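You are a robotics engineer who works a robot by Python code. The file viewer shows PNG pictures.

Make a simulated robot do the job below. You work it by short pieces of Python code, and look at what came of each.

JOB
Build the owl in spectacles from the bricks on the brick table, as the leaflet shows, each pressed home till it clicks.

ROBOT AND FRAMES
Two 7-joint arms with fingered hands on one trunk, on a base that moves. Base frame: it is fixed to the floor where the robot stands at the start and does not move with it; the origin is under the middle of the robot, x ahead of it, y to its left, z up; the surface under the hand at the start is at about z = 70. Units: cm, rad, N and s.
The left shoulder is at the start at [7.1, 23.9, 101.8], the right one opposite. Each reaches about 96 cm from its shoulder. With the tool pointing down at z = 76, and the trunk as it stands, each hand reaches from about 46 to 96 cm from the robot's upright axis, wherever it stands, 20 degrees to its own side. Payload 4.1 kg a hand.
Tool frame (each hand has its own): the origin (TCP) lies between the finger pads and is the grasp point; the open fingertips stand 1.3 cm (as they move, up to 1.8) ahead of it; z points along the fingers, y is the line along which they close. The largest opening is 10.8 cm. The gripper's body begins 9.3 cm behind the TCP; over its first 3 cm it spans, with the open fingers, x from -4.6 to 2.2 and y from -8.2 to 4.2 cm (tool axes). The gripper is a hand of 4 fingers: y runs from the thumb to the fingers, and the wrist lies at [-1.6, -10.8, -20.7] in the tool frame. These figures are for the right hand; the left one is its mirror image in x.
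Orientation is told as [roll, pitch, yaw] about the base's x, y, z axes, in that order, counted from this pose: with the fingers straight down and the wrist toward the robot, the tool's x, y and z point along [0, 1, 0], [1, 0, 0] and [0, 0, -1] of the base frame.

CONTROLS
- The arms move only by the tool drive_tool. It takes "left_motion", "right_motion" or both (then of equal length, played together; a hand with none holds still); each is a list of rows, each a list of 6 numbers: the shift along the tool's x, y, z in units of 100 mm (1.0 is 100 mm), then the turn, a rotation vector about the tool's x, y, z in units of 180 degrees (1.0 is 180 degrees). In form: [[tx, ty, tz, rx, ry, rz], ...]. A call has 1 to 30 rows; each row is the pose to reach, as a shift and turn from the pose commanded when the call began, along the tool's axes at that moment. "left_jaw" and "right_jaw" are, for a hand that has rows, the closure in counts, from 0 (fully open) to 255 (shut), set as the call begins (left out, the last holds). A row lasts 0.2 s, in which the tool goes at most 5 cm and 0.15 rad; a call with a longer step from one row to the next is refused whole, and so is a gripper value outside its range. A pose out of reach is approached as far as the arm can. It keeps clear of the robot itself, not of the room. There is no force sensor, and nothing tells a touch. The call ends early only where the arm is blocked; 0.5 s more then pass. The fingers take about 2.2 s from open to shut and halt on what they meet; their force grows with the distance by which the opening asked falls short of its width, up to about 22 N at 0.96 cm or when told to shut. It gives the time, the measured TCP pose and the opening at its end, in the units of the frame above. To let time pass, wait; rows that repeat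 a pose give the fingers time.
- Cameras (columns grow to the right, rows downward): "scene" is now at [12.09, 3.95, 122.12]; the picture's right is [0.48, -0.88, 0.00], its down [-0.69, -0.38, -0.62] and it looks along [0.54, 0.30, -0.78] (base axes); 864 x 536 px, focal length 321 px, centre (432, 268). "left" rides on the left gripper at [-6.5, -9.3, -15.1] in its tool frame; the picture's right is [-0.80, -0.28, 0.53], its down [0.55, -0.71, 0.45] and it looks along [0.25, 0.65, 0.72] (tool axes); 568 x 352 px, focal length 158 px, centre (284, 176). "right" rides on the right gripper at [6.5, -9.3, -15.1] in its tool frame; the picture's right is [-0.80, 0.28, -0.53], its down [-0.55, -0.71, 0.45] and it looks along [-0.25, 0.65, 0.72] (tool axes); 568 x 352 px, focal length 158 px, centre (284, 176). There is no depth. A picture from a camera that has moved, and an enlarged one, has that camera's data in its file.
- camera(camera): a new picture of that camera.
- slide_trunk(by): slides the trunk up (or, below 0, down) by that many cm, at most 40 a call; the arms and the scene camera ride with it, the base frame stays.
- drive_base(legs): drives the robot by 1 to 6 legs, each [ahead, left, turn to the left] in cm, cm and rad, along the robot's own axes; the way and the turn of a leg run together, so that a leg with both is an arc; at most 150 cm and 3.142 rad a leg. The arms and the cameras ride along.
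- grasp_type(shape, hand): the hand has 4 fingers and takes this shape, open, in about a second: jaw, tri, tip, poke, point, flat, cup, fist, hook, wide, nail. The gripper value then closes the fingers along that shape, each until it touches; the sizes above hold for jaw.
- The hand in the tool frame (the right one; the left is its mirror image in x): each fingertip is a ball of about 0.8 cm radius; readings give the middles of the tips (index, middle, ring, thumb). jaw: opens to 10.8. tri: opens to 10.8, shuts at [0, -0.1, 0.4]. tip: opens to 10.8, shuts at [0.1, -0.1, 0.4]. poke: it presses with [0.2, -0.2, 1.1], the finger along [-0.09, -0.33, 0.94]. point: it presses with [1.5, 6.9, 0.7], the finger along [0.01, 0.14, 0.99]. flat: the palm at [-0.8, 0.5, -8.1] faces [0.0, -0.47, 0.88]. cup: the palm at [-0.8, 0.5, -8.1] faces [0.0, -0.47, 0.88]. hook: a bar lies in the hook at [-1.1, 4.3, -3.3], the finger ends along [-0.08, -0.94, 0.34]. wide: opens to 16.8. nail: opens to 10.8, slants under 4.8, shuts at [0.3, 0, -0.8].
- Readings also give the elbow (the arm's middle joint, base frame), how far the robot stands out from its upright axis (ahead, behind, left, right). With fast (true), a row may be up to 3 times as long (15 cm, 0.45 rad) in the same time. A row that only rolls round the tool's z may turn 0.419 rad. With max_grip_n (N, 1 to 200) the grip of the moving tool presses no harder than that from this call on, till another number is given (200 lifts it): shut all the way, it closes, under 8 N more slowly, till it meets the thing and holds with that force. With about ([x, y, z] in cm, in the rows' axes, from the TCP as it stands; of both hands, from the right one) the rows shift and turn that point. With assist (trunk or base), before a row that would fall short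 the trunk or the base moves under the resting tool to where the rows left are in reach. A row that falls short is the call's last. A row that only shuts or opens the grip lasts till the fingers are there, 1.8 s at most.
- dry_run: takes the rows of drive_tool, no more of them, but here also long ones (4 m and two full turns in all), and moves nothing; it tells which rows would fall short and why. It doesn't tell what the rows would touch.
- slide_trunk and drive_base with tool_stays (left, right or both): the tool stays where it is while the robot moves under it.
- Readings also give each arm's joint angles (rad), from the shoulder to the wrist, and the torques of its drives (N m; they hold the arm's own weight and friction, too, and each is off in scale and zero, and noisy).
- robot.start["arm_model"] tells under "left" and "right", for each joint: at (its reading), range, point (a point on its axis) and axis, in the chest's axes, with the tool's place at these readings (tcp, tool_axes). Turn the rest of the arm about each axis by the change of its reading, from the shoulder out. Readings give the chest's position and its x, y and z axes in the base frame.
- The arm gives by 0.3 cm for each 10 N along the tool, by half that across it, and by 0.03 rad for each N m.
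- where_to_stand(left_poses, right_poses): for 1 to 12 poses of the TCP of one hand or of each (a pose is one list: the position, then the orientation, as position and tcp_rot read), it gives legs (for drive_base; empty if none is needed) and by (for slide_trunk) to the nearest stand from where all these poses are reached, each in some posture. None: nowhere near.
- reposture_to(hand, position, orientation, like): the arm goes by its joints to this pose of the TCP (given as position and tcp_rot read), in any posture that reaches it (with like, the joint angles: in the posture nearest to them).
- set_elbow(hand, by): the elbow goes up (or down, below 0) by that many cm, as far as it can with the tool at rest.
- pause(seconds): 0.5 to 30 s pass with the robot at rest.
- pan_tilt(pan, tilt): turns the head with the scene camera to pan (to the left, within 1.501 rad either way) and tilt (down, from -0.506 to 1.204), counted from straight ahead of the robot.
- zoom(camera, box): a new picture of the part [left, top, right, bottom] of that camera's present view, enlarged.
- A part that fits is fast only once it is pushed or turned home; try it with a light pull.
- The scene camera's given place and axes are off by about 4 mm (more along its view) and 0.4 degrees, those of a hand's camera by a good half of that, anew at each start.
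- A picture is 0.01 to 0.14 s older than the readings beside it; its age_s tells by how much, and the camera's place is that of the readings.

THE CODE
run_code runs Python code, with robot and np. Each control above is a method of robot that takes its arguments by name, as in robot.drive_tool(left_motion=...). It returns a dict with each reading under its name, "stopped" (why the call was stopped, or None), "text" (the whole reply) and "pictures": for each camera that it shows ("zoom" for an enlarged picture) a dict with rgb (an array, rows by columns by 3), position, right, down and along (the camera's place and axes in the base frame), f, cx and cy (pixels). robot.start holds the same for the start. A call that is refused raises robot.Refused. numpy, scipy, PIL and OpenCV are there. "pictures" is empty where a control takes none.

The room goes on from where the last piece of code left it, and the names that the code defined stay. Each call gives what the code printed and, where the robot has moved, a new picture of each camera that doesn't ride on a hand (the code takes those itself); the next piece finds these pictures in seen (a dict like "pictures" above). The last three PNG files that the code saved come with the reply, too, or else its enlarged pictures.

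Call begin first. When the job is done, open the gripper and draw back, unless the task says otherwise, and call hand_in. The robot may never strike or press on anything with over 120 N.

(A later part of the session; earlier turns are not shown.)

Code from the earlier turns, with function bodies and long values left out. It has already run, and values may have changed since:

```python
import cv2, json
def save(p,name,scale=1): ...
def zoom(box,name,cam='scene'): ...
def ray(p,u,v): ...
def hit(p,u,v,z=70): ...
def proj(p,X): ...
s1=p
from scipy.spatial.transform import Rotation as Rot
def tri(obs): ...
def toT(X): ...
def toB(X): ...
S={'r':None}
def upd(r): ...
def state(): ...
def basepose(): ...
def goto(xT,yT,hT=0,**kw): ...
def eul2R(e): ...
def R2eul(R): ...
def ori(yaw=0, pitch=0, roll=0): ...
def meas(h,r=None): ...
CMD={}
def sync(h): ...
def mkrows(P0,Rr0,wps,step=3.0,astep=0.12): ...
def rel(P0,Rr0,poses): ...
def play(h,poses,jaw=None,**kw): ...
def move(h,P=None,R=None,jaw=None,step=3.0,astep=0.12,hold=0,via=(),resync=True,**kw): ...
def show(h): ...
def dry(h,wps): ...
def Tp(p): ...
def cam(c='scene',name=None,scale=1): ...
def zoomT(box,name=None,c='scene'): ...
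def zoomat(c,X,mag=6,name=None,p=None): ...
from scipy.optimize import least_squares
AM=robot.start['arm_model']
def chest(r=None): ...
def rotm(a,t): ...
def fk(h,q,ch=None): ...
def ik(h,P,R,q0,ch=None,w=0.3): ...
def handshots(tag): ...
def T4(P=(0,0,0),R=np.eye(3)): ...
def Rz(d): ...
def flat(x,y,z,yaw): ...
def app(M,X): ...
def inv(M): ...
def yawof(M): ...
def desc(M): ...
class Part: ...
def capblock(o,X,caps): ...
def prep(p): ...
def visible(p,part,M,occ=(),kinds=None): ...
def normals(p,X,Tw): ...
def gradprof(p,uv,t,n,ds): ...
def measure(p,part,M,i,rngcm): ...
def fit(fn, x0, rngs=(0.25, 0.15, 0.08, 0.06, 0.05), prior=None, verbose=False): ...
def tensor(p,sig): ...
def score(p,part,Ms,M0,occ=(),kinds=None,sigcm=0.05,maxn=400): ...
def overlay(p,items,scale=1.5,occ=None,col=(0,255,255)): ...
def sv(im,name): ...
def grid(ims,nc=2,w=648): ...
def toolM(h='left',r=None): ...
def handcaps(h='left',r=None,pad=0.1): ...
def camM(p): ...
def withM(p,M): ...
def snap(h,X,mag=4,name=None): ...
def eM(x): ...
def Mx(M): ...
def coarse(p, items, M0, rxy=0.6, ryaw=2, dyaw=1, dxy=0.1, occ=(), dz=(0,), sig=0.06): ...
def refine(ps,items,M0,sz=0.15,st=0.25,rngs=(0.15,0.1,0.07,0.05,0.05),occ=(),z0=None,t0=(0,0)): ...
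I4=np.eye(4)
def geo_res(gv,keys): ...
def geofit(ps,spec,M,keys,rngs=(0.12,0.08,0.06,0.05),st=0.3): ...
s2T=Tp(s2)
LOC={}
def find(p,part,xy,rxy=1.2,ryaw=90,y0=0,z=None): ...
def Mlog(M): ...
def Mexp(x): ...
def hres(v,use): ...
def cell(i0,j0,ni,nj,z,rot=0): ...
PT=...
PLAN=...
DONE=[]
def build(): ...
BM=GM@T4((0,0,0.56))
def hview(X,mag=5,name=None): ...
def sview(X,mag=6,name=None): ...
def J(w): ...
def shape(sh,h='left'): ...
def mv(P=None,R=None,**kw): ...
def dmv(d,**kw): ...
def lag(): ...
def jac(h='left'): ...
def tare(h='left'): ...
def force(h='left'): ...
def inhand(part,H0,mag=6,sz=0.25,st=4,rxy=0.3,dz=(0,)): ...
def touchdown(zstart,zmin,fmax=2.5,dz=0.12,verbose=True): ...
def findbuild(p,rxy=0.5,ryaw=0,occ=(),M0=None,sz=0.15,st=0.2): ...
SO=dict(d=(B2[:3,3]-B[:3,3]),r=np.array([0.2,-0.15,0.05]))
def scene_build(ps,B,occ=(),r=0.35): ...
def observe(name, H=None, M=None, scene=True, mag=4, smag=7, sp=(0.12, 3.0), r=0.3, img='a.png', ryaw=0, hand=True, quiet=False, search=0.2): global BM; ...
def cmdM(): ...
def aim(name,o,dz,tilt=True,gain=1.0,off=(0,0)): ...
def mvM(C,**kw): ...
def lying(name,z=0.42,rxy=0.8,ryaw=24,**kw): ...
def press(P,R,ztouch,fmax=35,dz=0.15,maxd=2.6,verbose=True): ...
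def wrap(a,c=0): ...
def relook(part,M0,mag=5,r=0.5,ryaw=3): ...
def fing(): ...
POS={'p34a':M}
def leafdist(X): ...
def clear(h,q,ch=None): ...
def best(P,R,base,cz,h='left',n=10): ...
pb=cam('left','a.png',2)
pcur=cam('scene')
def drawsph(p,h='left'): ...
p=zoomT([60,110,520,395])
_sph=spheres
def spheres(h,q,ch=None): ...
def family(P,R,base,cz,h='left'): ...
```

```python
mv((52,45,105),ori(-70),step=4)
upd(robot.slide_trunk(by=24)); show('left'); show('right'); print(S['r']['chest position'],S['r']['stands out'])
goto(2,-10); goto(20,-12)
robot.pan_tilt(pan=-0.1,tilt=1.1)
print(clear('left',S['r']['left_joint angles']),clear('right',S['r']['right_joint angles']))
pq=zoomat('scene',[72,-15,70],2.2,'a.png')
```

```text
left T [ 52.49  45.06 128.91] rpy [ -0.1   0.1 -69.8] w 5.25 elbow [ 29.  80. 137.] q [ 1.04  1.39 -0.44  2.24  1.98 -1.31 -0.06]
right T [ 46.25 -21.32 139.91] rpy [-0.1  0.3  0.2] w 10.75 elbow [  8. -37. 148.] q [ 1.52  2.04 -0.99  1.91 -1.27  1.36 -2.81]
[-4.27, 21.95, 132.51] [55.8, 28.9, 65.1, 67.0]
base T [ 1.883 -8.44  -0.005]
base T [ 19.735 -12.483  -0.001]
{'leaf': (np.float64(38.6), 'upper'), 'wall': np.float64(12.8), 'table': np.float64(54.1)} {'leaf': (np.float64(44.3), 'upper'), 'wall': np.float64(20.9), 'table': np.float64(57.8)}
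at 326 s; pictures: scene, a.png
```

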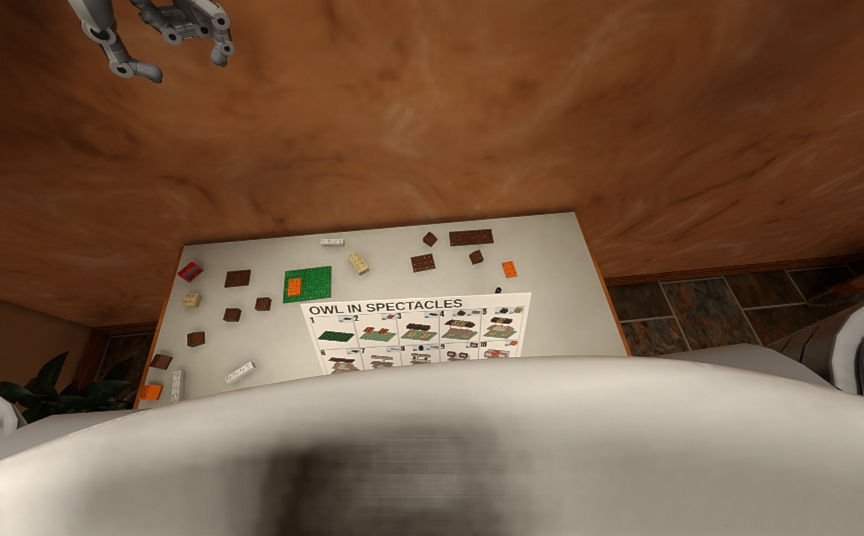

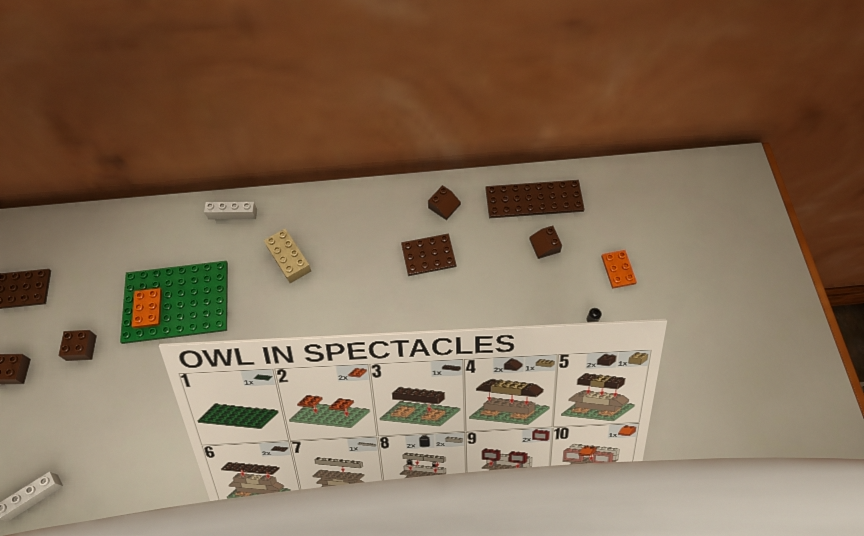

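```python
_goto=goto
def goto(*a,**k):
    r=_goto(*a,**k); sync('left'); sync('right'); return r
def trunk(by,**k):
    r=upd(robot.slide_trunk(by=float(by),**k)); sync('left'); sync('right'); return r
sync('left');sync('right')
ims=[]
KIND=dict(orb='o23',p38='p38',p34b='p34',sld='sl',slc='sl',blkb='rnd',tan24='b24',w14b='b14',p34a='p34',b22a='b22',b22b='b22',tan22='b22',win1='win',win2='win',sla='sl',slb='sl',beak='sl',w18='b18',w14a='b14',b26='b26',blka='rnd')
LOC['blkb']=hit(pq,594,314,71.2)[:2]
for n in ['orb','p38','p34b','sld','slc','blkb','tan24','w14b']:
    part=PT[KIND[n]]; p=zoomat('scene',np.r_[LOC[n],71],12 if n!='p38' else 9)
    M,info=find(p,part,LOC[n],1.4,{'slope':180,'round':0}.get(part.kind,90),z=70.2); POS[n]=M; print(n,desc(M),round(info['good'],2))
    ims.append(overlay(p,[(part,M)],0.6))
sv(grid(ims,3,430),'a.png')
print('table back edge',hit(pq,500,167,70.2),hit(pq,762,143,70.2))
```

```text
orb pos [ 70.692 -38.709  70.169] rpy [  0.     0.01 -84.21] 0.48
p38 pos [ 80.583 -29.717  70.3  ] rpy [ -0.03  -0.21 -91.16] 0.73
p34b pos [ 73.635 -14.782  70.158] rpy [ -0.01  -0.06 -83.58] 0.76
sld pos [ 73.632 -30.037  70.112] rpy [   0.04    0.   -167.98] 0.76
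slc pos [ 80.946 -17.554  70.12 ] rpy [  0.02   0.   -42.92] 0.7
blkb pos [ 62.68  -34.253  70.198] rpy [  0.    -0.01 -45.14] 0.71
tan24 pos [74.998  3.306 70.085] rpy [-0.    0.04 28.09] 0.83
w14b pos [82.534 10.8   70.129] rpy [ 0.    0.03 84.76] 0.79
table back edge [ 86.498 -25.848  70.2  ] [ 86.83  -63.282  70.2  ]
at 326 s; pictures: a.png
```

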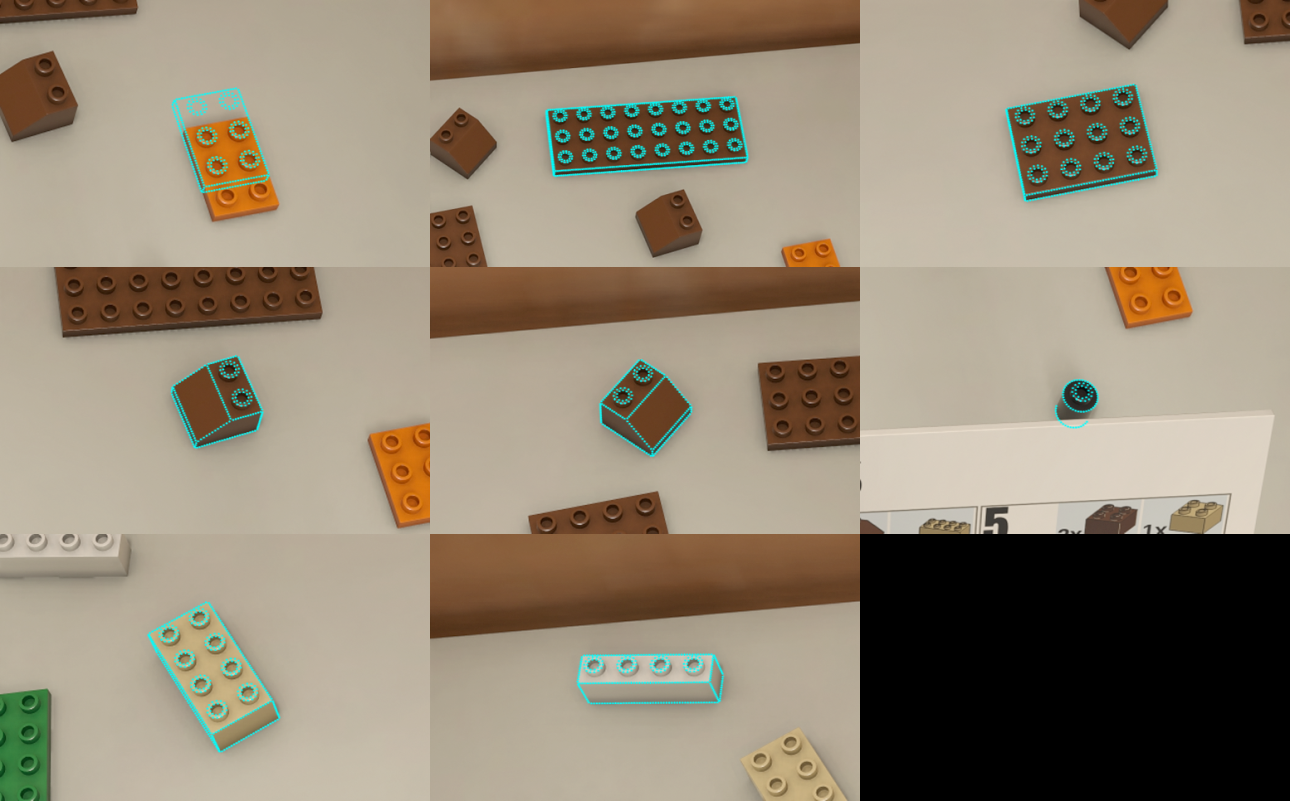

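```python
POS['orb']=flat(69.1,-38.87,70,-84.2)
print('wall',tri([(Tp(s1),347,12),(s2T,473,8)]),tri([(Tp(s1),175,44),(s2T,307,38)]))
def qnow(h='left'): return np.array(S['r'][h+'_joint angles'])
def cl(h='left'): return clear(h,qnow(h))
def safemove(P=None,R=None,step=2.5,astep=0.1,need=4.5,stop=2.0,verbose=False):
    P0,R0_=CMD['left']; P=P0 if P is None else np.array(P,float); R=R0_ if R is None else R; worst=99
    for Pi,Ri in mkrows(P0,R0_,[(P,R)],step,astep):
        r=play('left',[(Pi,Ri)]); c=cl()
        if r.get('stopped'): return False
        if c['leaf'][0]<need and c['leaf'][1] in ('upper','elbow','fore'):
            upd(robot.set_elbow(hand='left',by=4)); c=cl()
        worst=min(worst,c['leaf'][0])
        if verbose: print(Pi.round(1),c,qnow().round(2),toT(S['r']['left_elbow']).round(0))
        if c['leaf'][0]<stop or c['wall']<stop: print('TOO CLOSE',c); return False
    print('safemove ok, least leaflet clearance',worst,'q',qnow().round(2)); return True
goto(21,-20)
print(dry('left',[((69,-12,112),ori(-84)),((69,-36,100),ori(-84))])[:300])
safemove((69,-12,112),ori(-84),step=4.5); safemove((69,-36,100),step=4.5); show('left'); print(cl())
r=upd(robot.set_elbow(hand='left',by=8)); show('left'); print(cl())
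```

```text
wall [ 88.014  13.934 134.881] [ 81.637  45.534 131.998]
base T [ 20.77  -19.45   -0.003]
every row is in reach
left fingertips at the last pose, as now bent (base frame): [[78.0, -16.1, 100.6], [77.4, -12.2, 105.1], [78.8, -11.1, 106.0], [75.4, -9.7, 100.7]]
safemove ok, least leaflet clearance 25.5 q [ 0.94  0.97 -0.8   2.35  1.47 -1.19  0.01]
safemove ok, least leaflet clearance 11.4 q [ 1.    0.34 -1.15  1.93  0.98 -1.15  0.18]
left T [ 69.43 -35.88 100.11] rpy [ -0.2  -0.1 -84.1] w 5.25 elbow [ 63.   9. 114.] q [ 1.    0.34 -1.15  1.93  0.98 -1.15  0.18]
{'leaf': (np.float64(11.4), 'elbow'), 'wall': np.float64(9.5), 'table': np.float64(30.8)}
left T [ 69.36 -35.8  100.14] rpy [ -0.2  -0.1 -84.1] w 5.25 elbow [ 66.  10. 122.] q [ 1.22  0.44 -1.39  1.94  1.03 -0.9   0.35]
{'leaf': (np.float64(18.3), 'hand'), 'wall': np.float64(9.7), 'table': np.float64(30.8)}
at 339 s; pictures: scene
```

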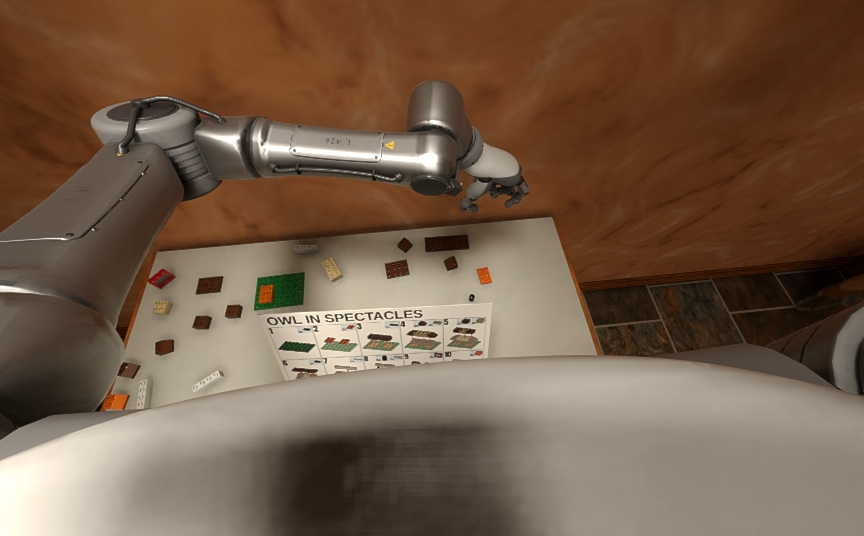

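```python
safemove((69.1,-38.5,75),step=2.5,need=6,verbose=True)
mv(jaw=J(4.2),hold=4)
M,info,p=relook(PT['o23'],POS['orb'],r=0.9); print(desc(M),info['good'],lag()); POS['orb']=M
sv(overlay(p,[(PT['o23'],M)],1.1),'a.png'); cam('left','b.png',1.3);
```

```text
[ 69.  -36.2  97.7] {'leaf': (np.float64(16.3), 'hand'), 'wall': np.float64(9.9), 'table': np.float64(28.6)} [ 1.18  0.41 -1.41  1.92  0.99 -0.88  0.34] [ 66.   9. 121.]
[ 69.  -36.5  95.5] {'leaf': (np.float64(14.3), 'hand'), 'wall': np.float64(10.1), 'table': np.float64(26.3)} [ 1.15  0.4  -1.43  1.88  0.96 -0.86  0.33] [ 65.   9. 119.]
[ 69.  -36.7  93.2] {'leaf': (np.float64(12.3), 'hand'), 'wall': np.float64(10.1), 'table': np.float64(24.1)} [ 1.11  0.38 -1.45  1.84  0.92 -0.84  0.31] [ 64.   8. 118.]
[ 69.  -36.9  90.9] {'leaf': (np.float64(10.8), 'hand'), 'wall': np.float64(9.8), 'table': np.float64(21.8)} [ 1.09  0.35 -1.47  1.79  0.91 -0.81  0.29] [ 64.   8. 117.]
[ 69.  -37.1  88.6] {'leaf': (np.float64(9.1), 'hand'), 'wall': np.float64(9.9), 'table': np.float64(19.5)} [ 1.05  0.33 -1.48  1.75  0.88 -0.79  0.27] [ 63.   7. 115.]
[ 69.1 -37.4  86.4] {'leaf': (np.float64(7.7), 'hand'), 'wall': np.float64(9.9), 'table': np.float64(17.3)} [ 1.03  0.3  -1.5   1.7   0.87 -0.76  0.25] [ 63.   7. 114.]
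[ 69.1 -37.6  84.1] {'leaf': (np.float64(6.9), 'hand'), 'wall': np.float64(9.7), 'table': np.float64(15.0)} [ 1.01  0.28 -1.53  1.63  0.86 -0.71  0.23] [ 62.   6. 113.]
[ 69.1 -37.8  81.8] {'leaf': (np.float64(6.3), 'hand'), 'wall': np.float64(9.9), 'table': np.float64(12.8)} [ 0.98  0.25 -1.54  1.57  0.85 -0.68  0.2 ] [ 61.   5. 112.]
[ 69.1 -38.   79.5] {'leaf': (np.float64(4.9), 'hand'), 'wall': np.float64(9.8), 'table': np.float64(10.4)} [ 0.96  0.22 -1.56  1.5   0.85 -0.64  0.17] [ 60.   4. 111.]
[ 69.1 -38.3  77.3] {'leaf': (np.float64(4.9), 'hand'), 'wall': np.float64(9.8), 'table': np.float64(8.2)} [ 0.93  0.19 -1.57  1.44  0.85 -0.61  0.14] [ 60.   4. 110.]
[ 69.1 -38.5  75. ] {'leaf': (np.float64(4.8), 'hand'), 'wall': np.float64(9.8), 'table': np.float64(5.8)} [ 0.91  0.16 -1.59  1.36  0.87 -0.56  0.1 ] [ 59.   2. 109.]
safemove ok, least leaflet clearance 4.8 q [ 0.91  0.16 -1.59  1.36  0.87 -0.56  0.1 ]
pos [ 68.795 -38.504  69.946] rpy [  0.     0.03 -84.24] 0.8797471024843866 [-0.075 -0.046 -0.05 ]
at 349 s; pictures: scene, a.png, b.png
```

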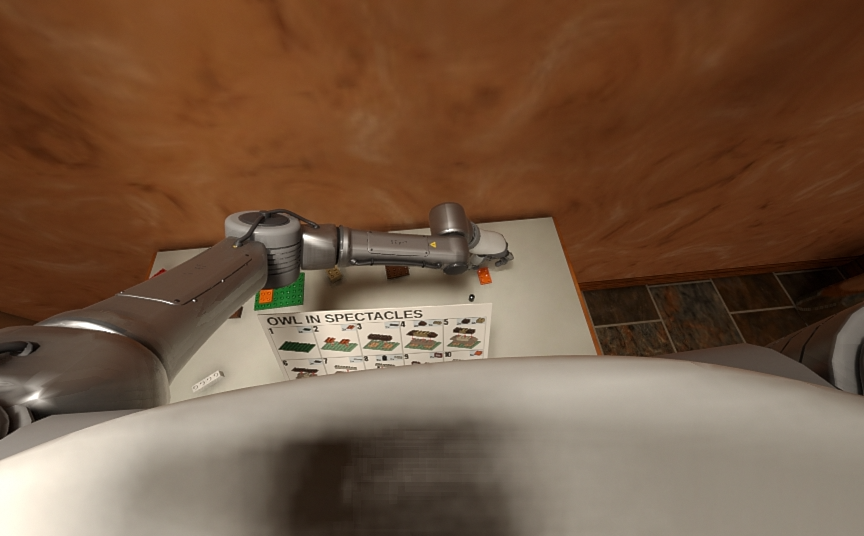

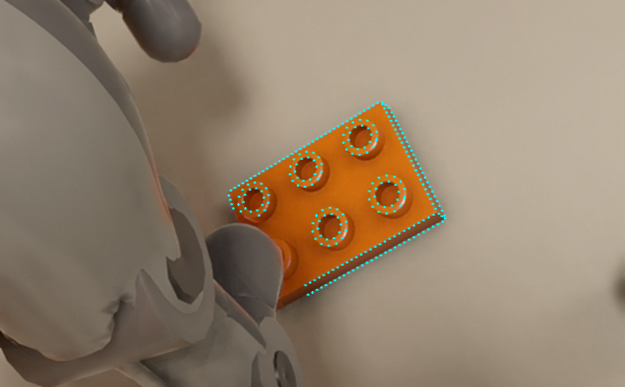

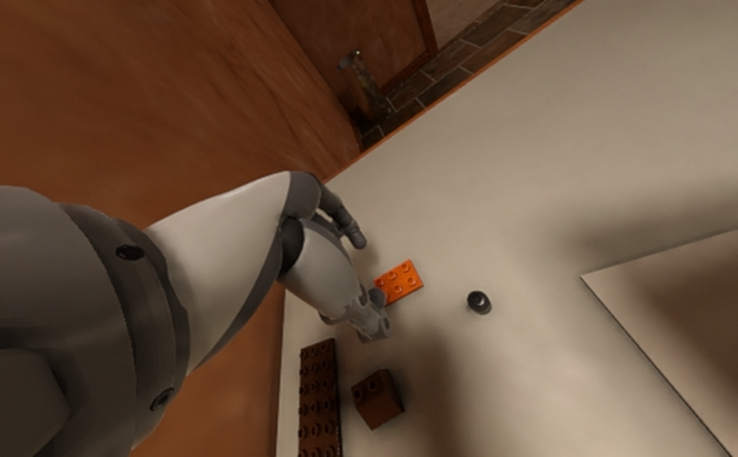

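```python
def nailpick(part,M,yw,wopen,lift=3,g=2,off=(0,0),fdown=6):
    e=lag(); c=M[:3,3]+Rz(yw)@np.array([off[0],off[1],0])
    mv((c[0]-e[0]*.6,c[1]-e[1]*.6,71.8),ori(yw),step=1.5,jaw=J(wopen),max_grip_n=5); print(cl())
    touchdown(70.55,69.5,fmax=fdown,dz=0.12,verbose=False); print('down',CMD['left'][0].round(2),force().round(1),fing())
    mv(jaw=255,hold=3,max_grip_n=5); print('shut',force().round(1),fing())
    mv(jaw=255,hold=0,max_grip_n=g)
    H,Mw,p,info=inhand(part,inv(toolM())@M,mag=5); print('H',desc(H),round(info['good'],2))
    dmv((0,0,lift),step=0.75); print('lifted',fing())
    H,Mw,p,info=held(part,H); print('H',desc(H),round(info['good'],2)); sv(overlay(p,[(part,Mw)],1.1),'a.png')
    return H
def held(part,H0,mag=5,tilts=(0,-4,4,-8,8,12,-12),dzs=(0,0.2,0.4)):
    p=hview((toolM()@H0)[:3,3]+[0,0,part.h/2],mag); T=p['tool']; c=H0[:3,3]; cand=[]
    for t in tilts:
        Hc=T4(c,Rot.from_euler('y',t,degrees=True).as_matrix()@H0[:3,:3])
        Ms=[T@T4((a,b,z))@Hc for a in (-.15,0,.15) for b in (-.15,0,.15) for z in dzs]
        sc=score(p,part,Ms,T@Hc,sigcm=0.07); k=np.argmax(sc); cand.append((sc[k],Ms[k]))
    cand.sort(key=lambda t:-t[0]); out=[]
    for _,M0 in cand[:2]:
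        M,info=refine(p,[(part,I4)],M0,0.2,4,z0=M0[2,3],t0=Mx(M0)[3:5]); out.append((info['good'],M,info))
    _,M,info=max(out,key=lambda t:t[0])
    return inv(T)@M,M,p,info
H=nailpick(PT['o23'],POS['orb'],yawof(POS['orb']),4.0); print(cl())
```

```text
{'leaf': (np.float64(3.4), 'elbow'), 'wall': np.float64(10.3), 'table': np.float64(2.6)}
down [ 68.84 -38.48  69.71] [1.6 2.4 9.1] w 4.01 idx [-0.11  2.67 -0.79] th [ 0.06 -2.78 -0.9 ]
shut [ 1.4 -1.6  6.1] w 2.88 idx [-0.18  2.16 -0.8 ] th [ 0.03 -2.09 -0.89]
H pos [0.066 0.216 0.127] rpy [-179.69   -0.08   89.75] 0.77
lifted w 2.45 idx [-0.09  2.12 -0.66] th [-0.03 -2.01 -0.86]
H pos [0.124 0.167 0.648] rpy [-164.81   -1.8    90.18] 0.82
{'leaf': (np.float64(3.8), 'fore'), 'wall': np.float64(10.1), 'table': np.float64(3.5)}
at 357 s; pictures: scene, a.png
```

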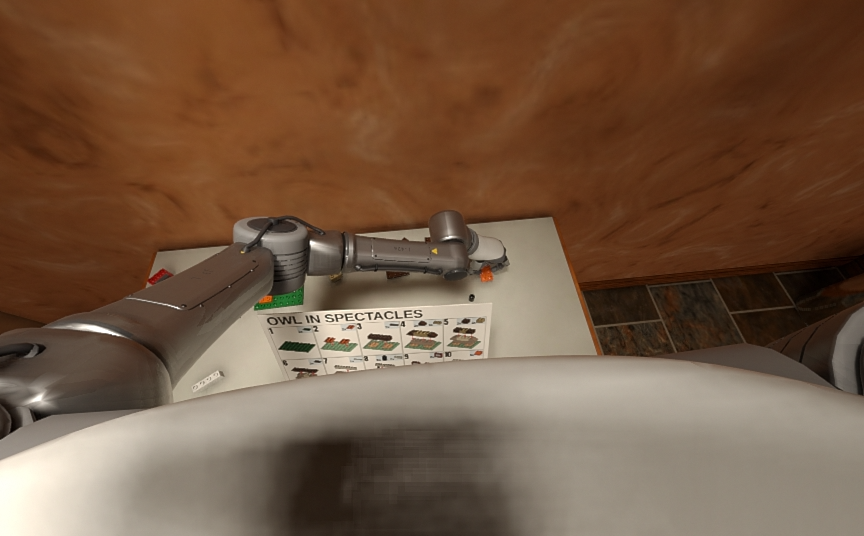

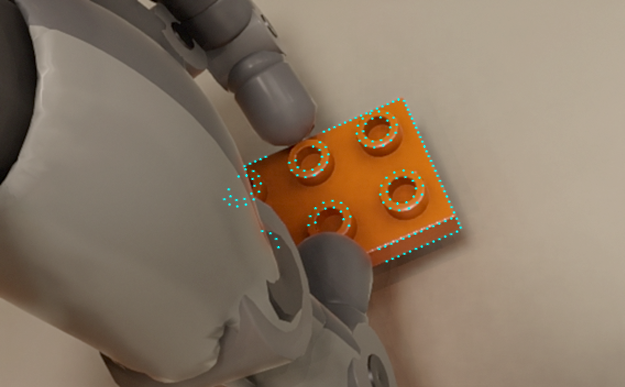

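```python
mv((67.3,-38.3,71.9),step=0.7)
upd(robot.set_elbow(hand='left',by=4)); print(cl(),qnow().round(2),fing())
H,Mw,p,info=held(PT['o23'],H); print('H',desc(H),round(info['good'],2))
goto(20.8,-4); print(cl(),fing()); show('left')
H,Mw,p,info=held(PT['o23'],H); print('H',desc(H),round(info['good'],2)); sv(overlay(p,[(PT['o23'],Mw)],1.1),'a.png')
```

```text
{'leaf': (np.float64(3.1), 'hand'), 'wall': np.float64(11.8), 'table': np.float64(2.7)} [ 1.    0.13 -1.84  1.29  0.75 -0.36  0.39] w 2.45 idx [-0.09  1.97 -0.7 ] th [-0.03 -2.01 -0.86]
H pos [0.16  0.17  0.683] rpy [-162.34   -1.41   90.11] 0.81
base T [20.368 -4.195 -0.001]
{'leaf': (np.float64(2.6), 'hand'), 'wall': np.float64(11.6), 'table': np.float64(2.7)} w 2.45 idx [-0.09  1.97 -0.7 ] th [-0.03 -2.01 -0.86]
left T [ 67.21 -22.92  71.77] rpy [ -0.2  -0.1 -83.9] w 2.45 elbow [ 60.  16. 111.] q [ 1.    0.13 -1.84  1.29  0.76 -0.36  0.39]
H pos [0.156 0.162 0.676] rpy [-162.45   -1.42   90.25] 0.82
at 361 s; pictures: scene, a.png
```

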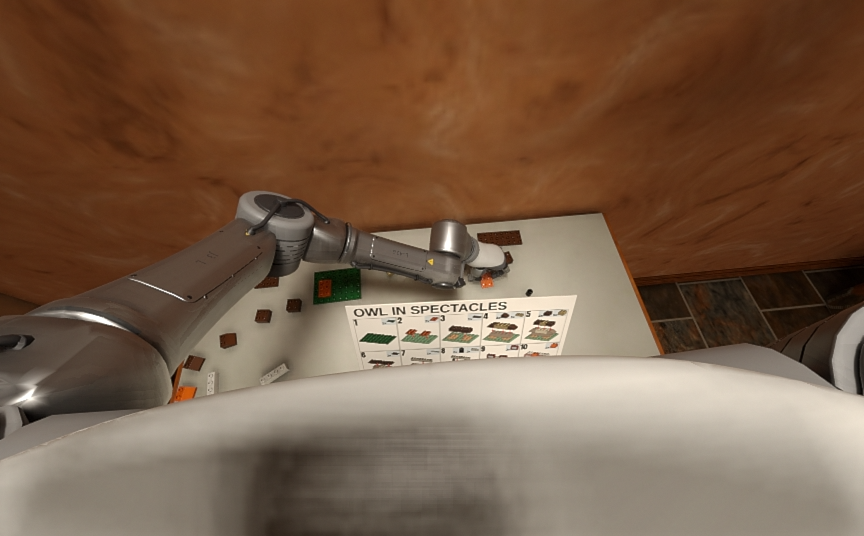

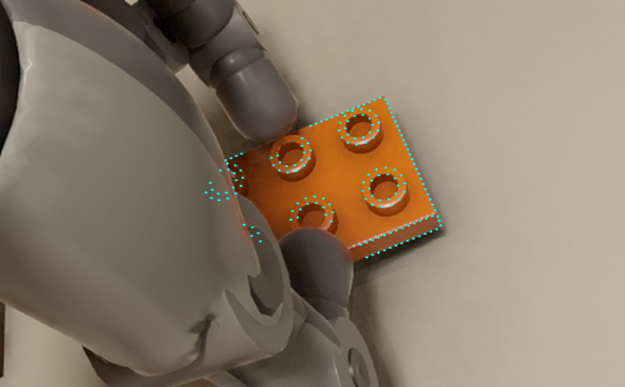

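```python
goto(20.8,11); print(cl(),fing()); show('left')
safemove((67.5,3,72.3),ori(-86),step=1.5,need=3)
safemove((68.8,13,73.2),ori(-88),step=1.5,need=3)
H,Mw,p,info=held(PT['o23'],H); print('H',desc(H),round(info['good'],2)); sv(overlay(p,[(PT['o23'],Mw)],1.1),'a.png')
```

```text
base T [21.064 11.303  0.002]
{'leaf': (np.float64(2.3), 'hand'), 'wall': np.float64(11.3), 'table': np.float64(2.7)} w 2.45 idx [-0.09  1.97 -0.7 ] th [-0.03 -2.01 -0.86]
left T [67.73 -7.51 71.89] rpy [ -0.1  -0.1 -83.9] w 2.45 elbow [ 61.  32. 111.] q [ 1.    0.13 -1.84  1.29  0.76 -0.36  0.39]
safemove ok, least leaflet clearance 2.1 q [ 0.98  0.38 -1.86  1.52  0.69 -0.33  0.35]
safemove ok, least leaflet clearance 4.4 q [ 1.03  0.58 -1.96  1.64  0.73 -0.2   0.27]
H pos [0.173 0.124 0.653] rpy [-159.41   -1.68   90.21] 0.83
at 373 s; pictures: scene, a.png
```

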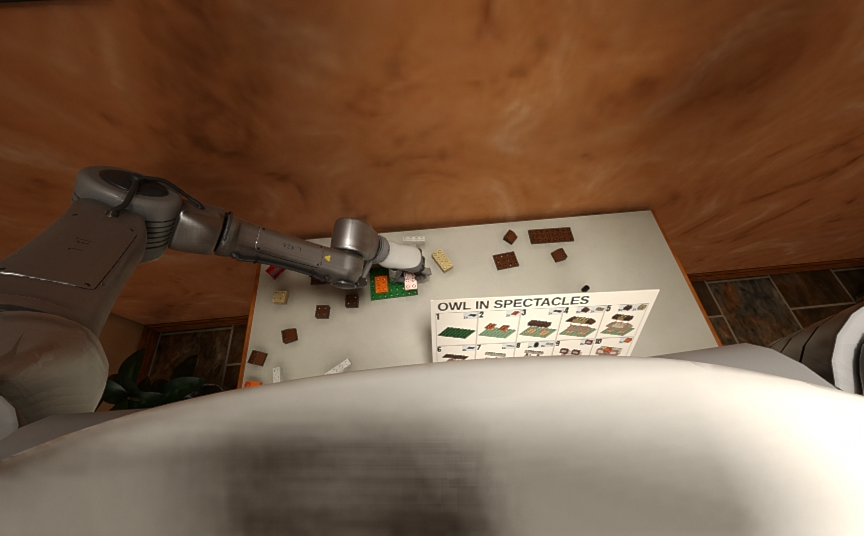

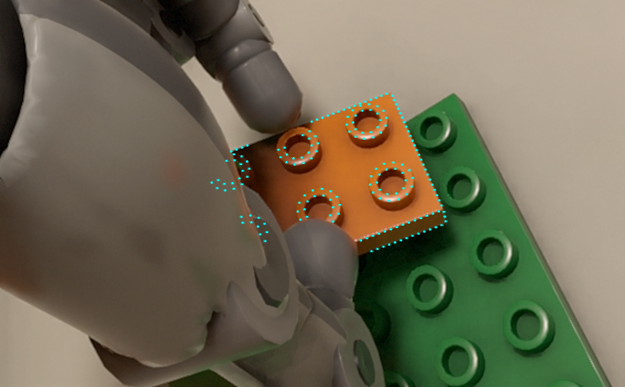

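```python
def rescene(occ=(),r=0.9,ryaw=2):
    global BM
    p=hview(BM[:3,3],3.2); B,i=findbuild(p,r,ryaw,occ=occ); BM=flat(B[0,3],B[1,3],BM[2,3],yawof(B))
    ps=sview(BM[:3,3]+SO['d']+[0,0,1],7); B2,i2=scene_build(ps,B,occ,r=0.9); SO['d']=B2[:3,3]-B[:3,3]
    print('build',Mx(B).round(2),round(i['good'],2),'scene off',SO['d'].round(2),round(i2['good'],2))
rescene([(PT['o23'],toolM()@H)])
o=observe('footR',H)
C=aim('footR',o,1.3); print(desc(C),np.degrees(R2eul(C[:3,:3])))
mvM(C,step=0.5,astep=0.06,hold=1); print(cl(),fing())
H,Mw,p,info=held(PT['o23'],o['H']); print('H',desc(H),round(info['good'],2))
o=observe('footR',H)
```

```text
build [ 70.06  17.56  70.73   0.06   0.01 -88.31] 0.82 scene off [ 0.17 -0.21  0.26] 0.77
footR err [ 1.56 -0.51  1.81 20.84  1.92  0.33] fit 0.75 ['0.82/186', '0.44/185'] B [ 70.08  17.54  70.64 -88.17]
pos [69.525 14.609 72.672] rpy [178.01  20.83   1.61] [-20.842  -1.862 -87.685]
{'leaf': (np.float64(15.4), 'hand'), 'wall': np.float64(2.4), 'table': np.float64(2.5)} w 2.43 idx [-0.09  1.97 -0.7 ] th [ 0.03 -2.   -0.98]
H pos [0.272 0.163 0.728] rpy [-151.73   -0.5    91.02] 0.83
footR err [ 0.02  0.19  1.29  7.23 -1.31 -0.66] fit 0.83 ['0.83/181', '0.92/250'] B [ 70.14  17.49  70.66 -88.12]
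at 375 s; pictures: scene, a.png
```

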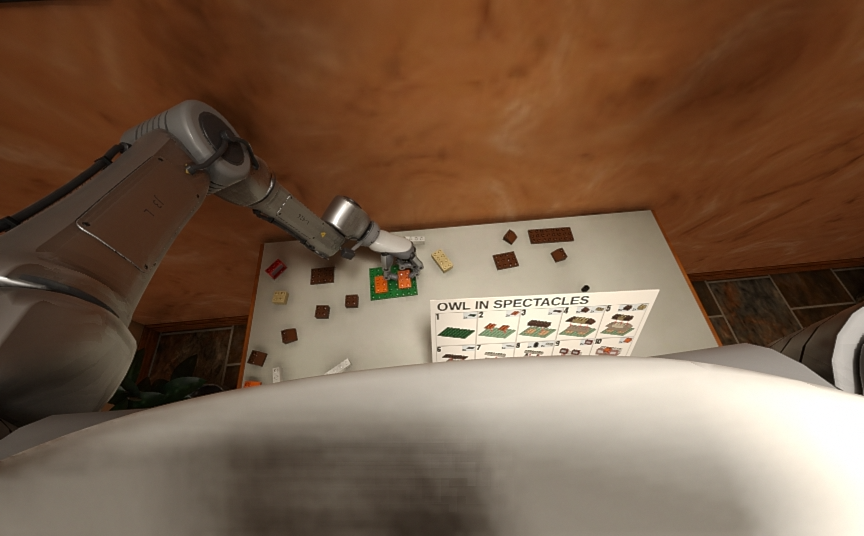

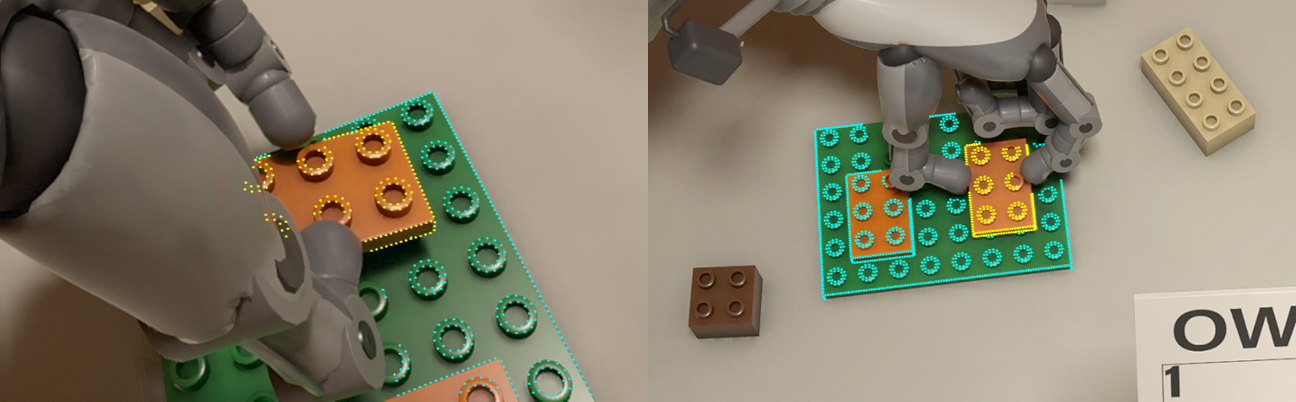

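```python
tare(); mvM(aim('footR',o,0.5,tilt=False,gain=0.8),step=0.4,hold=1); print(force().round(1),fing(),cl())
H,Mw,p,info=held(PT['o23'],o['H'],dzs=(-0.2,0,0.2)); 
o=observe('footR',H)
```

```text
[0.5 0.3 0.1] w 2.23 idx [-0.2   1.89 -0.78] th [-0.01 -1.93 -0.85] {'leaf': (np.float64(15.4), 'hand'), 'wall': np.float64(2.7), 'table': np.float64(1.6)}
footR err [ 0.01  0.    0.44  0.23  0.92 -0.41] fit 0.82 ['0.80/178', '0.91/224'] B [ 69.97  17.44  70.63 -88.87]
at 376 s; pictures: scene, a.png
```

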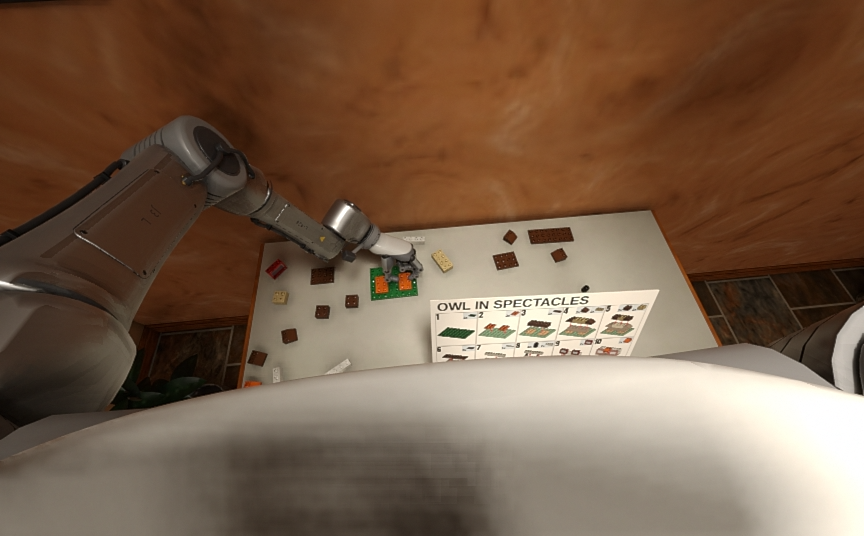

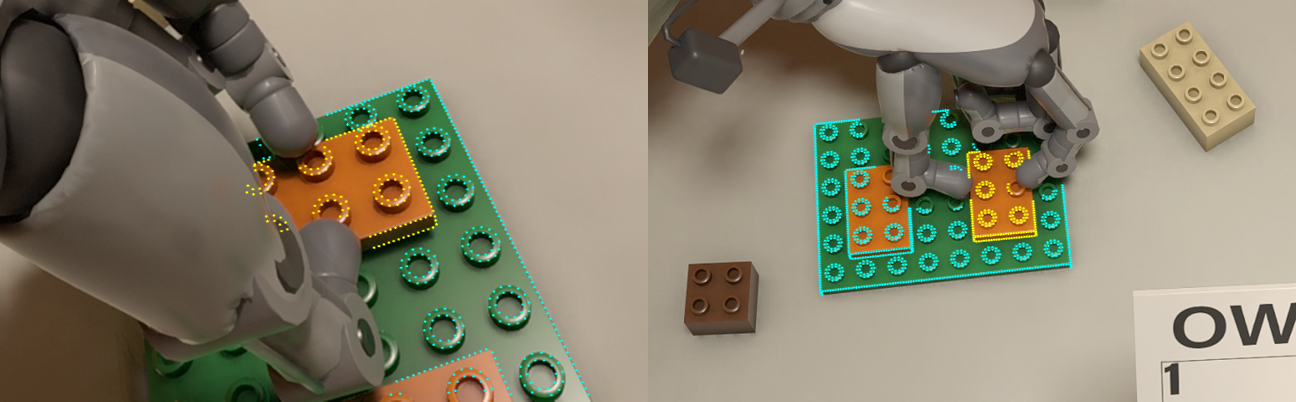

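```python
mv(jaw=J(3.9),hold=3); dmv((0,0,2.2),step=0.7)
o=observe('footR',M=o['Mr']); MR=o['Mr']
mv((68,17,80),ori(-88),step=2); print(cl())
mv((66,24,88),ori(-80),step=3); print(cl(),qnow().round(2))
```

```text
footR err [ 0.01  0.    0.44  0.41  1.04 -0.22] fit 0.81 ['0.77/220', '0.90/280'] B [ 70.02  17.43  70.63 -89.  ]
{'leaf': (np.float64(11.6), 'hand'), 'wall': np.float64(11.5), 'table': np.float64(11.0)}
{'leaf': (np.float64(14.8), 'hand'), 'wall': np.float64(15.0), 'table': np.float64(19.0)} [ 1.27  1.03 -2.13  2.09  0.21 -0.19  0.86]
at 382 s; pictures: scene, a.png
```

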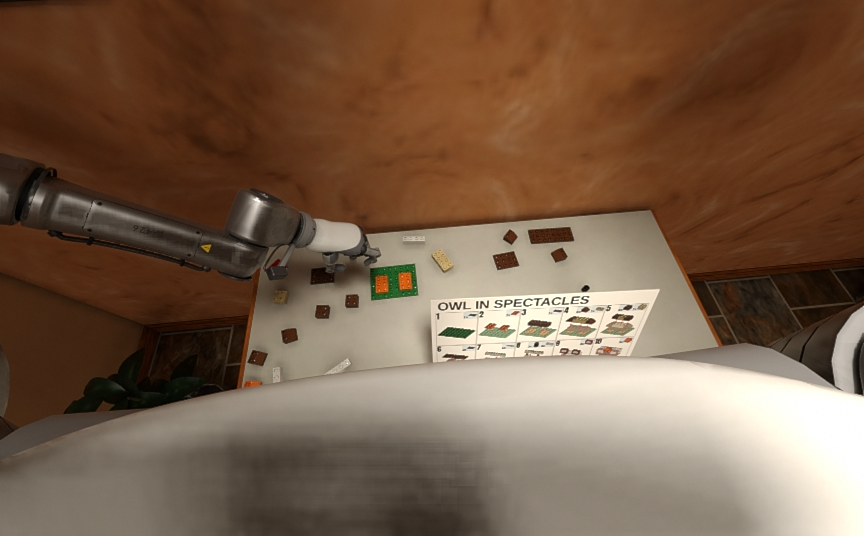

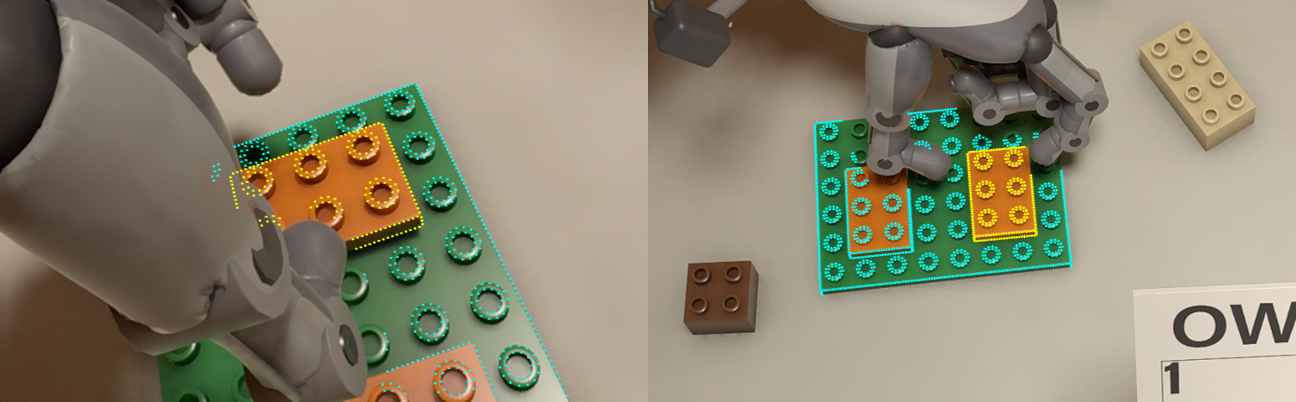

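```python
def press(P,R,ztouch,fmax=35,dz=0.2,maxd=3.2,k=0.03,verbose=True,approach=True,lean=(0,0)):
    if approach:
        mv((P[0],P[1],ztouch+1.5),R,hold=0,step=2)
        e=lag(); mv((P[0]-0.6*e[0],P[1]-0.6*e[1],ztouch+0.5),hold=1)
    tare(); C=CMD['left'][0].copy(); z=ztouch+0.1; log=[]; path=[C.copy()]
    while z>ztouch-maxd:
        C[2]=z; r=mv(C); path.append(C.copy()); F=force(); ft=np.array(S['r']['left_fingertips']); T=toolM(); tp=app(T,ft[[0,3]]).mean(0)
        log.append('%.1f/%.2f/%.0f(%.0f,%.0f)'%(z-ztouch,tp[2]-(ztouch-0.4),F[2],F[0],F[1]))
        if F[2]>fmax or r.get('stopped'): break
        d=F[:2]-np.array(lean)*max(F[2],0); C[:2]+=np.clip(k*np.sign(d)*np.maximum(np.abs(d)-0.7,0),-0.12,0.12); z-=dz
    if verbose: print('cmd/tip/F:',' '.join(log),'| shift',(C[:2]-path[0][:2]).round(2),fing())
    return path
def unpress(path,up=2.5):
    R=CMD['left'][1]; pts=path[::-1][1::2]+[path[0]+[0,0,0.6],path[0]+[0,0,up]]
    play('left',[(p_,R) for p_ in pts])
shape('tip'); mv(jaw=J(0.3),hold=8,max_grip_n=10)
tg=BM@PLAN['footR'][1]; ztop=tg[2,3]+0.64+0.42+0.42
mv(tg[:3,3]+[0,0,6],ori(yawof(tg)),step=3); print(cl())
path=press(tg[:3,3],ori(yawof(tg)),ztop+1.2,fmax=35)
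unpress(path); mv(jaw=J(5),hold=6)
o=observe('footR',M=T4((0,0,0.05))@PLAN['footR'][1],sp=(0.3,3),r=0.7,ryaw=2)
```

```text
{'leaf': (np.float64(11.8), 'hand'), 'wall': np.float64(10.0), 'table': np.float64(7.5)}
cmd/tip/F: 0.1/0.11/-0(-0,-0) -0.1/0.06/5(-0,-0) -0.3/-0.21/7(2,-1) -0.5/-0.22/12(-0,0) -0.7/-0.30/15(1,1) -0.9/-0.41/16(-1,-0) -1.1/-0.44/21(0,-1) -1.3/-0.52/26(0,-2) -1.5/-0.51/30(-0,1) -1.7/-0.53/36(-1,-1) | shift [ 0.05 -0.04] w 0.44 idx [-0.11  0.77  0.44] th [ 0.04 -1.26  0.39]
footR err [ 0.01  0.    0.06  0.46 -0.16  0.05] fit 0.82 ['0.89/288', '0.93/294'] B [ 69.61  17.73  70.62 -89.58]
at 403 s; pictures: scene, a.png
```

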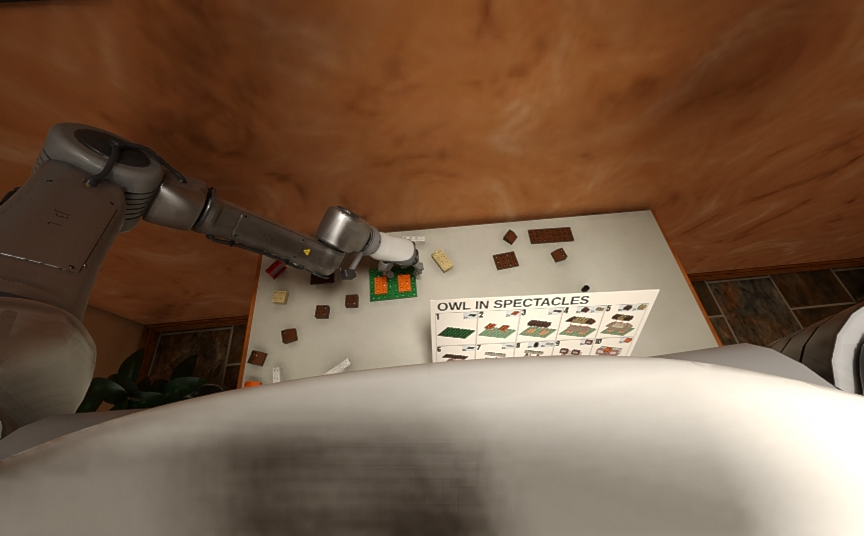

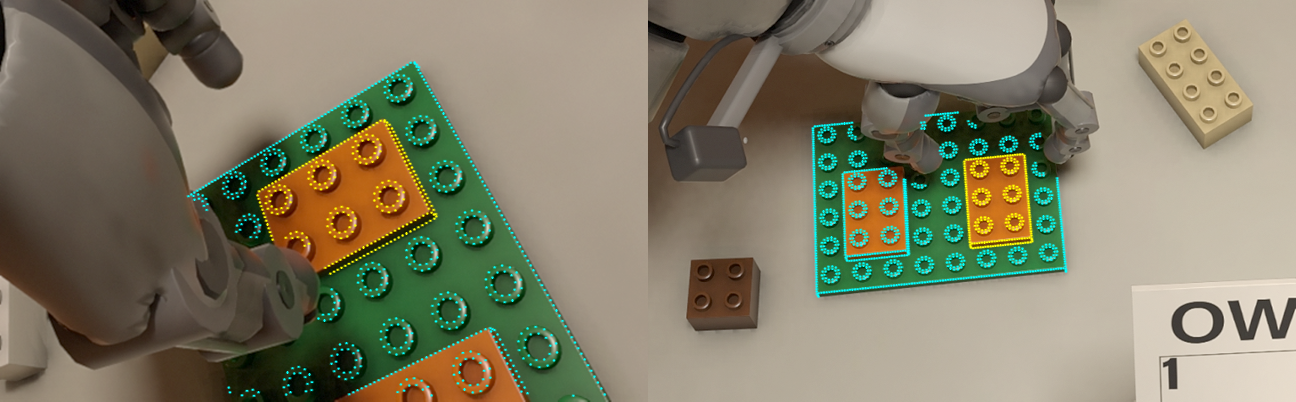

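```python
DONE.append('footR')
mv((68,24,90),ori(-70),step=3); mv((70,30,108),ori(-60),step=3); print(cl())
goto(2,12); goto(2,22); trunk(104-S['r']['chest position'][2]); show('left'); print(cl(),cl('right'))
upd(robot.set_elbow(hand='left',by=-10)); show('left')
robot.pan_tilt(pan=0.0,tilt=0.8)
mv((63,27,78),ori(-35,-25),step=3); show('left'); print(cl())
rescene()
for n in ['footL','footR']:
    DONE.remove(n); o=observe(n,M=PLAN[n][1],img=None,mag=4.5); DONE.append(n)
sv(grid([hview(BM[:3,3]+[-2,0,0.5],6)['rgb'],sview(BM[:3,3]+SO['d']+[-1,0,0.5],11)['rgb']]),'a.png')
```

```text
{'leaf': (np.float64(29.8), 'hand'), 'wall': np.float64(13.0), 'table': np.float64(38.9)}
base T [ 1.759 11.508 -0.003]
base T [ 2.122 22.763 -0.002]
left T [50.78 41.24 79.58] rpy [ -0.2  -0.1 -60.3] w 4.85 elbow [ 32.  75. 120.] q [ 1.9   1.34 -2.39  2.39  0.64 -0.22  0.91]
{'leaf': (np.float64(28.1), 'hand'), 'wall': np.float64(32.0), 'table': np.float64(10.5)} {'leaf': (np.float64(20.6), 'hand'), 'wall': np.float64(38.3), 'table': np.float64(42.5)}
left T [50.77 41.21 79.6 ] rpy [ -0.1  -0.1 -60.3] w 4.85 elbow [ 29.  79. 111.] q [ 1.33  1.44 -1.58  2.45  1.14 -0.59  0.43]
left T [63.14 26.87 78.02] rpy [  0.1 -24.9 -35.2] w 4.85 elbow [37. 70. 91.] q [ 0.86  0.9  -1.22  2.17  0.13 -0.87  1.19]
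{'leaf': (np.float64(17.7), 'hand'), 'wall': np.float64(23.0), 'table': np.float64(8.5)}
build [ 69.63  17.78  70.73  -0.16   0.04 -89.3 ] 0.54 scene off [ 0.16 -0.23  0.35] 0.81
footL err [-0.   -0.    0.04  0.25 -0.59 -0.24] fit 0.77 ['0.77/311', '0.94/281'] B [ 69.63  17.77  70.74 -89.35]
footR err [ 0.01  0.    0.04  0.2  -0.43 -0.06] fit 0.75 ['0.82/299', '0.83/320'] B [ 69.65  17.77  70.73 -89.42]
at 419 s; pictures: scene, a.png
```

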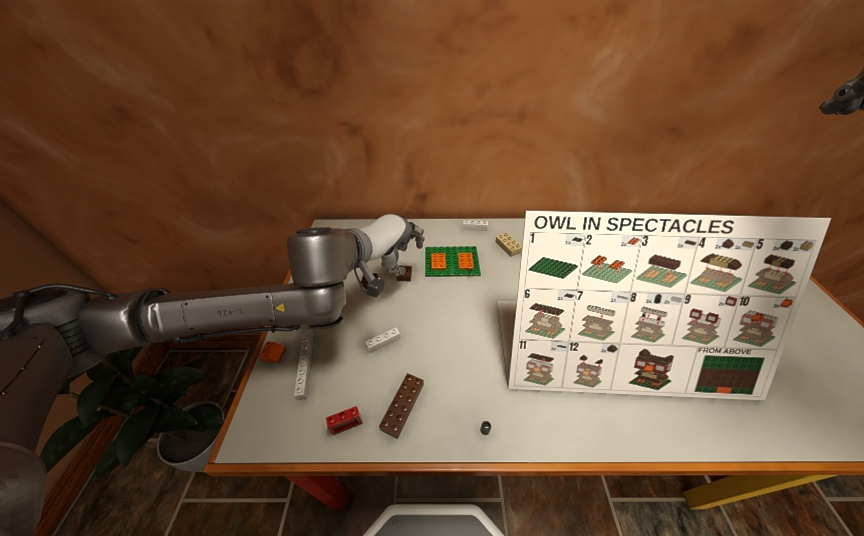

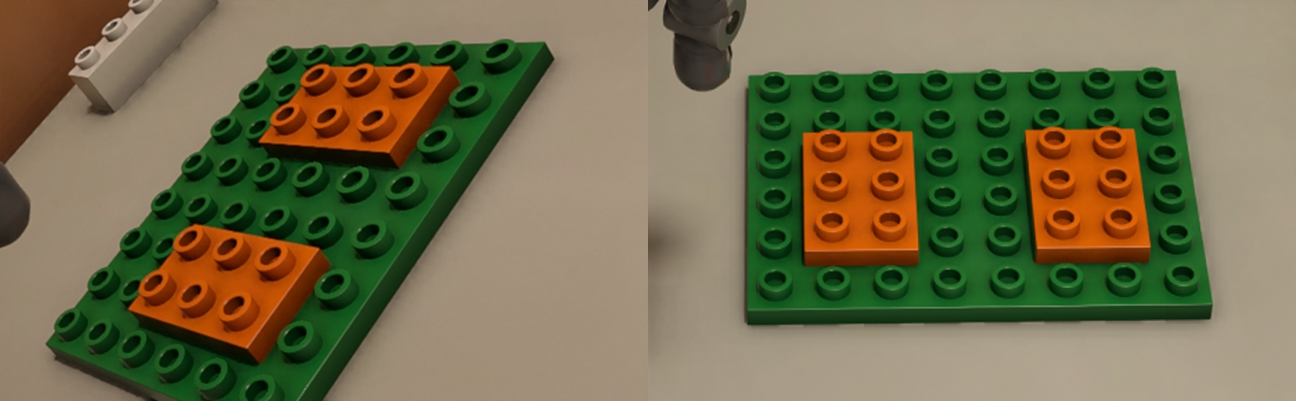

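```python
mv((62,40,112),ori(-40),via=[((63,30,88),ori(-35))],step=4)
robot.pan_tilt(pan=0.25,tilt=0.85)
ims=[]
for n in ['b26','sla','slb','beak','tan22','b22a','b22b','w18','w14a','win1','win2','blka']:
    part=PT[KIND[n]]; p=zoomat('scene',np.r_[LOC[n],71.5],9 if n not in('w18','b26') else 5)
    M,info=find(p,part,LOC[n],1.6,{'slope':180,'round':0}.get(part.kind,90),z=70.25); POS[n]=M; print(n,desc(M),round(info['good'],2))
    ims.append(overlay(p,[(part,M)],0.6))
sv(grid(ims,3,430),'a.png')
robot.pan_tilt(pan=0.0,tilt=0.8);
```

```text
b26 pos [36.034 27.201 70.248] rpy [  0.04  -0.17 -24.38] 0.85
sla pos [57.769 44.32  70.184] rpy [-0.01 -0.   14.31] 0.8
slb pos [52.799 51.605 70.161] rpy [ -0.04  -0.02 -15.74] 0.71
beak pos [45.687 51.917 70.15 ] rpy [-0.03 -0.01 -6.46] 0.78
tan22 pos [68.485 47.735 70.163] rpy [-0.02 -0.02 -7.34] 0.9
b22a pos [63.332 36.283 70.163] rpy [-0.03  0.02 84.85] 0.88
b22b pos [65.545 28.602 70.206] rpy [-0.05  0.06 86.77] 0.9
w18 pos [43.523 45.34  70.217] rpy [-0.06 -0.15  9.05] 0.84
w14a pos [48.094 31.62  70.238] rpy [ -0.04  -0.05 -59.94] 0.87
win1 pos [76.821 49.467 70.159] rpy [ -0.04  -0.07 -42.66] 0.76
win2 pos [33.167 36.006 70.18 ] rpy [  0.07  -0.05 -68.37] 0.94
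blka pos [32.322 13.946 70.247] rpy [-0.02 -0.02  8.84] 0.95
at 425 s; pictures: scene, a.png
```

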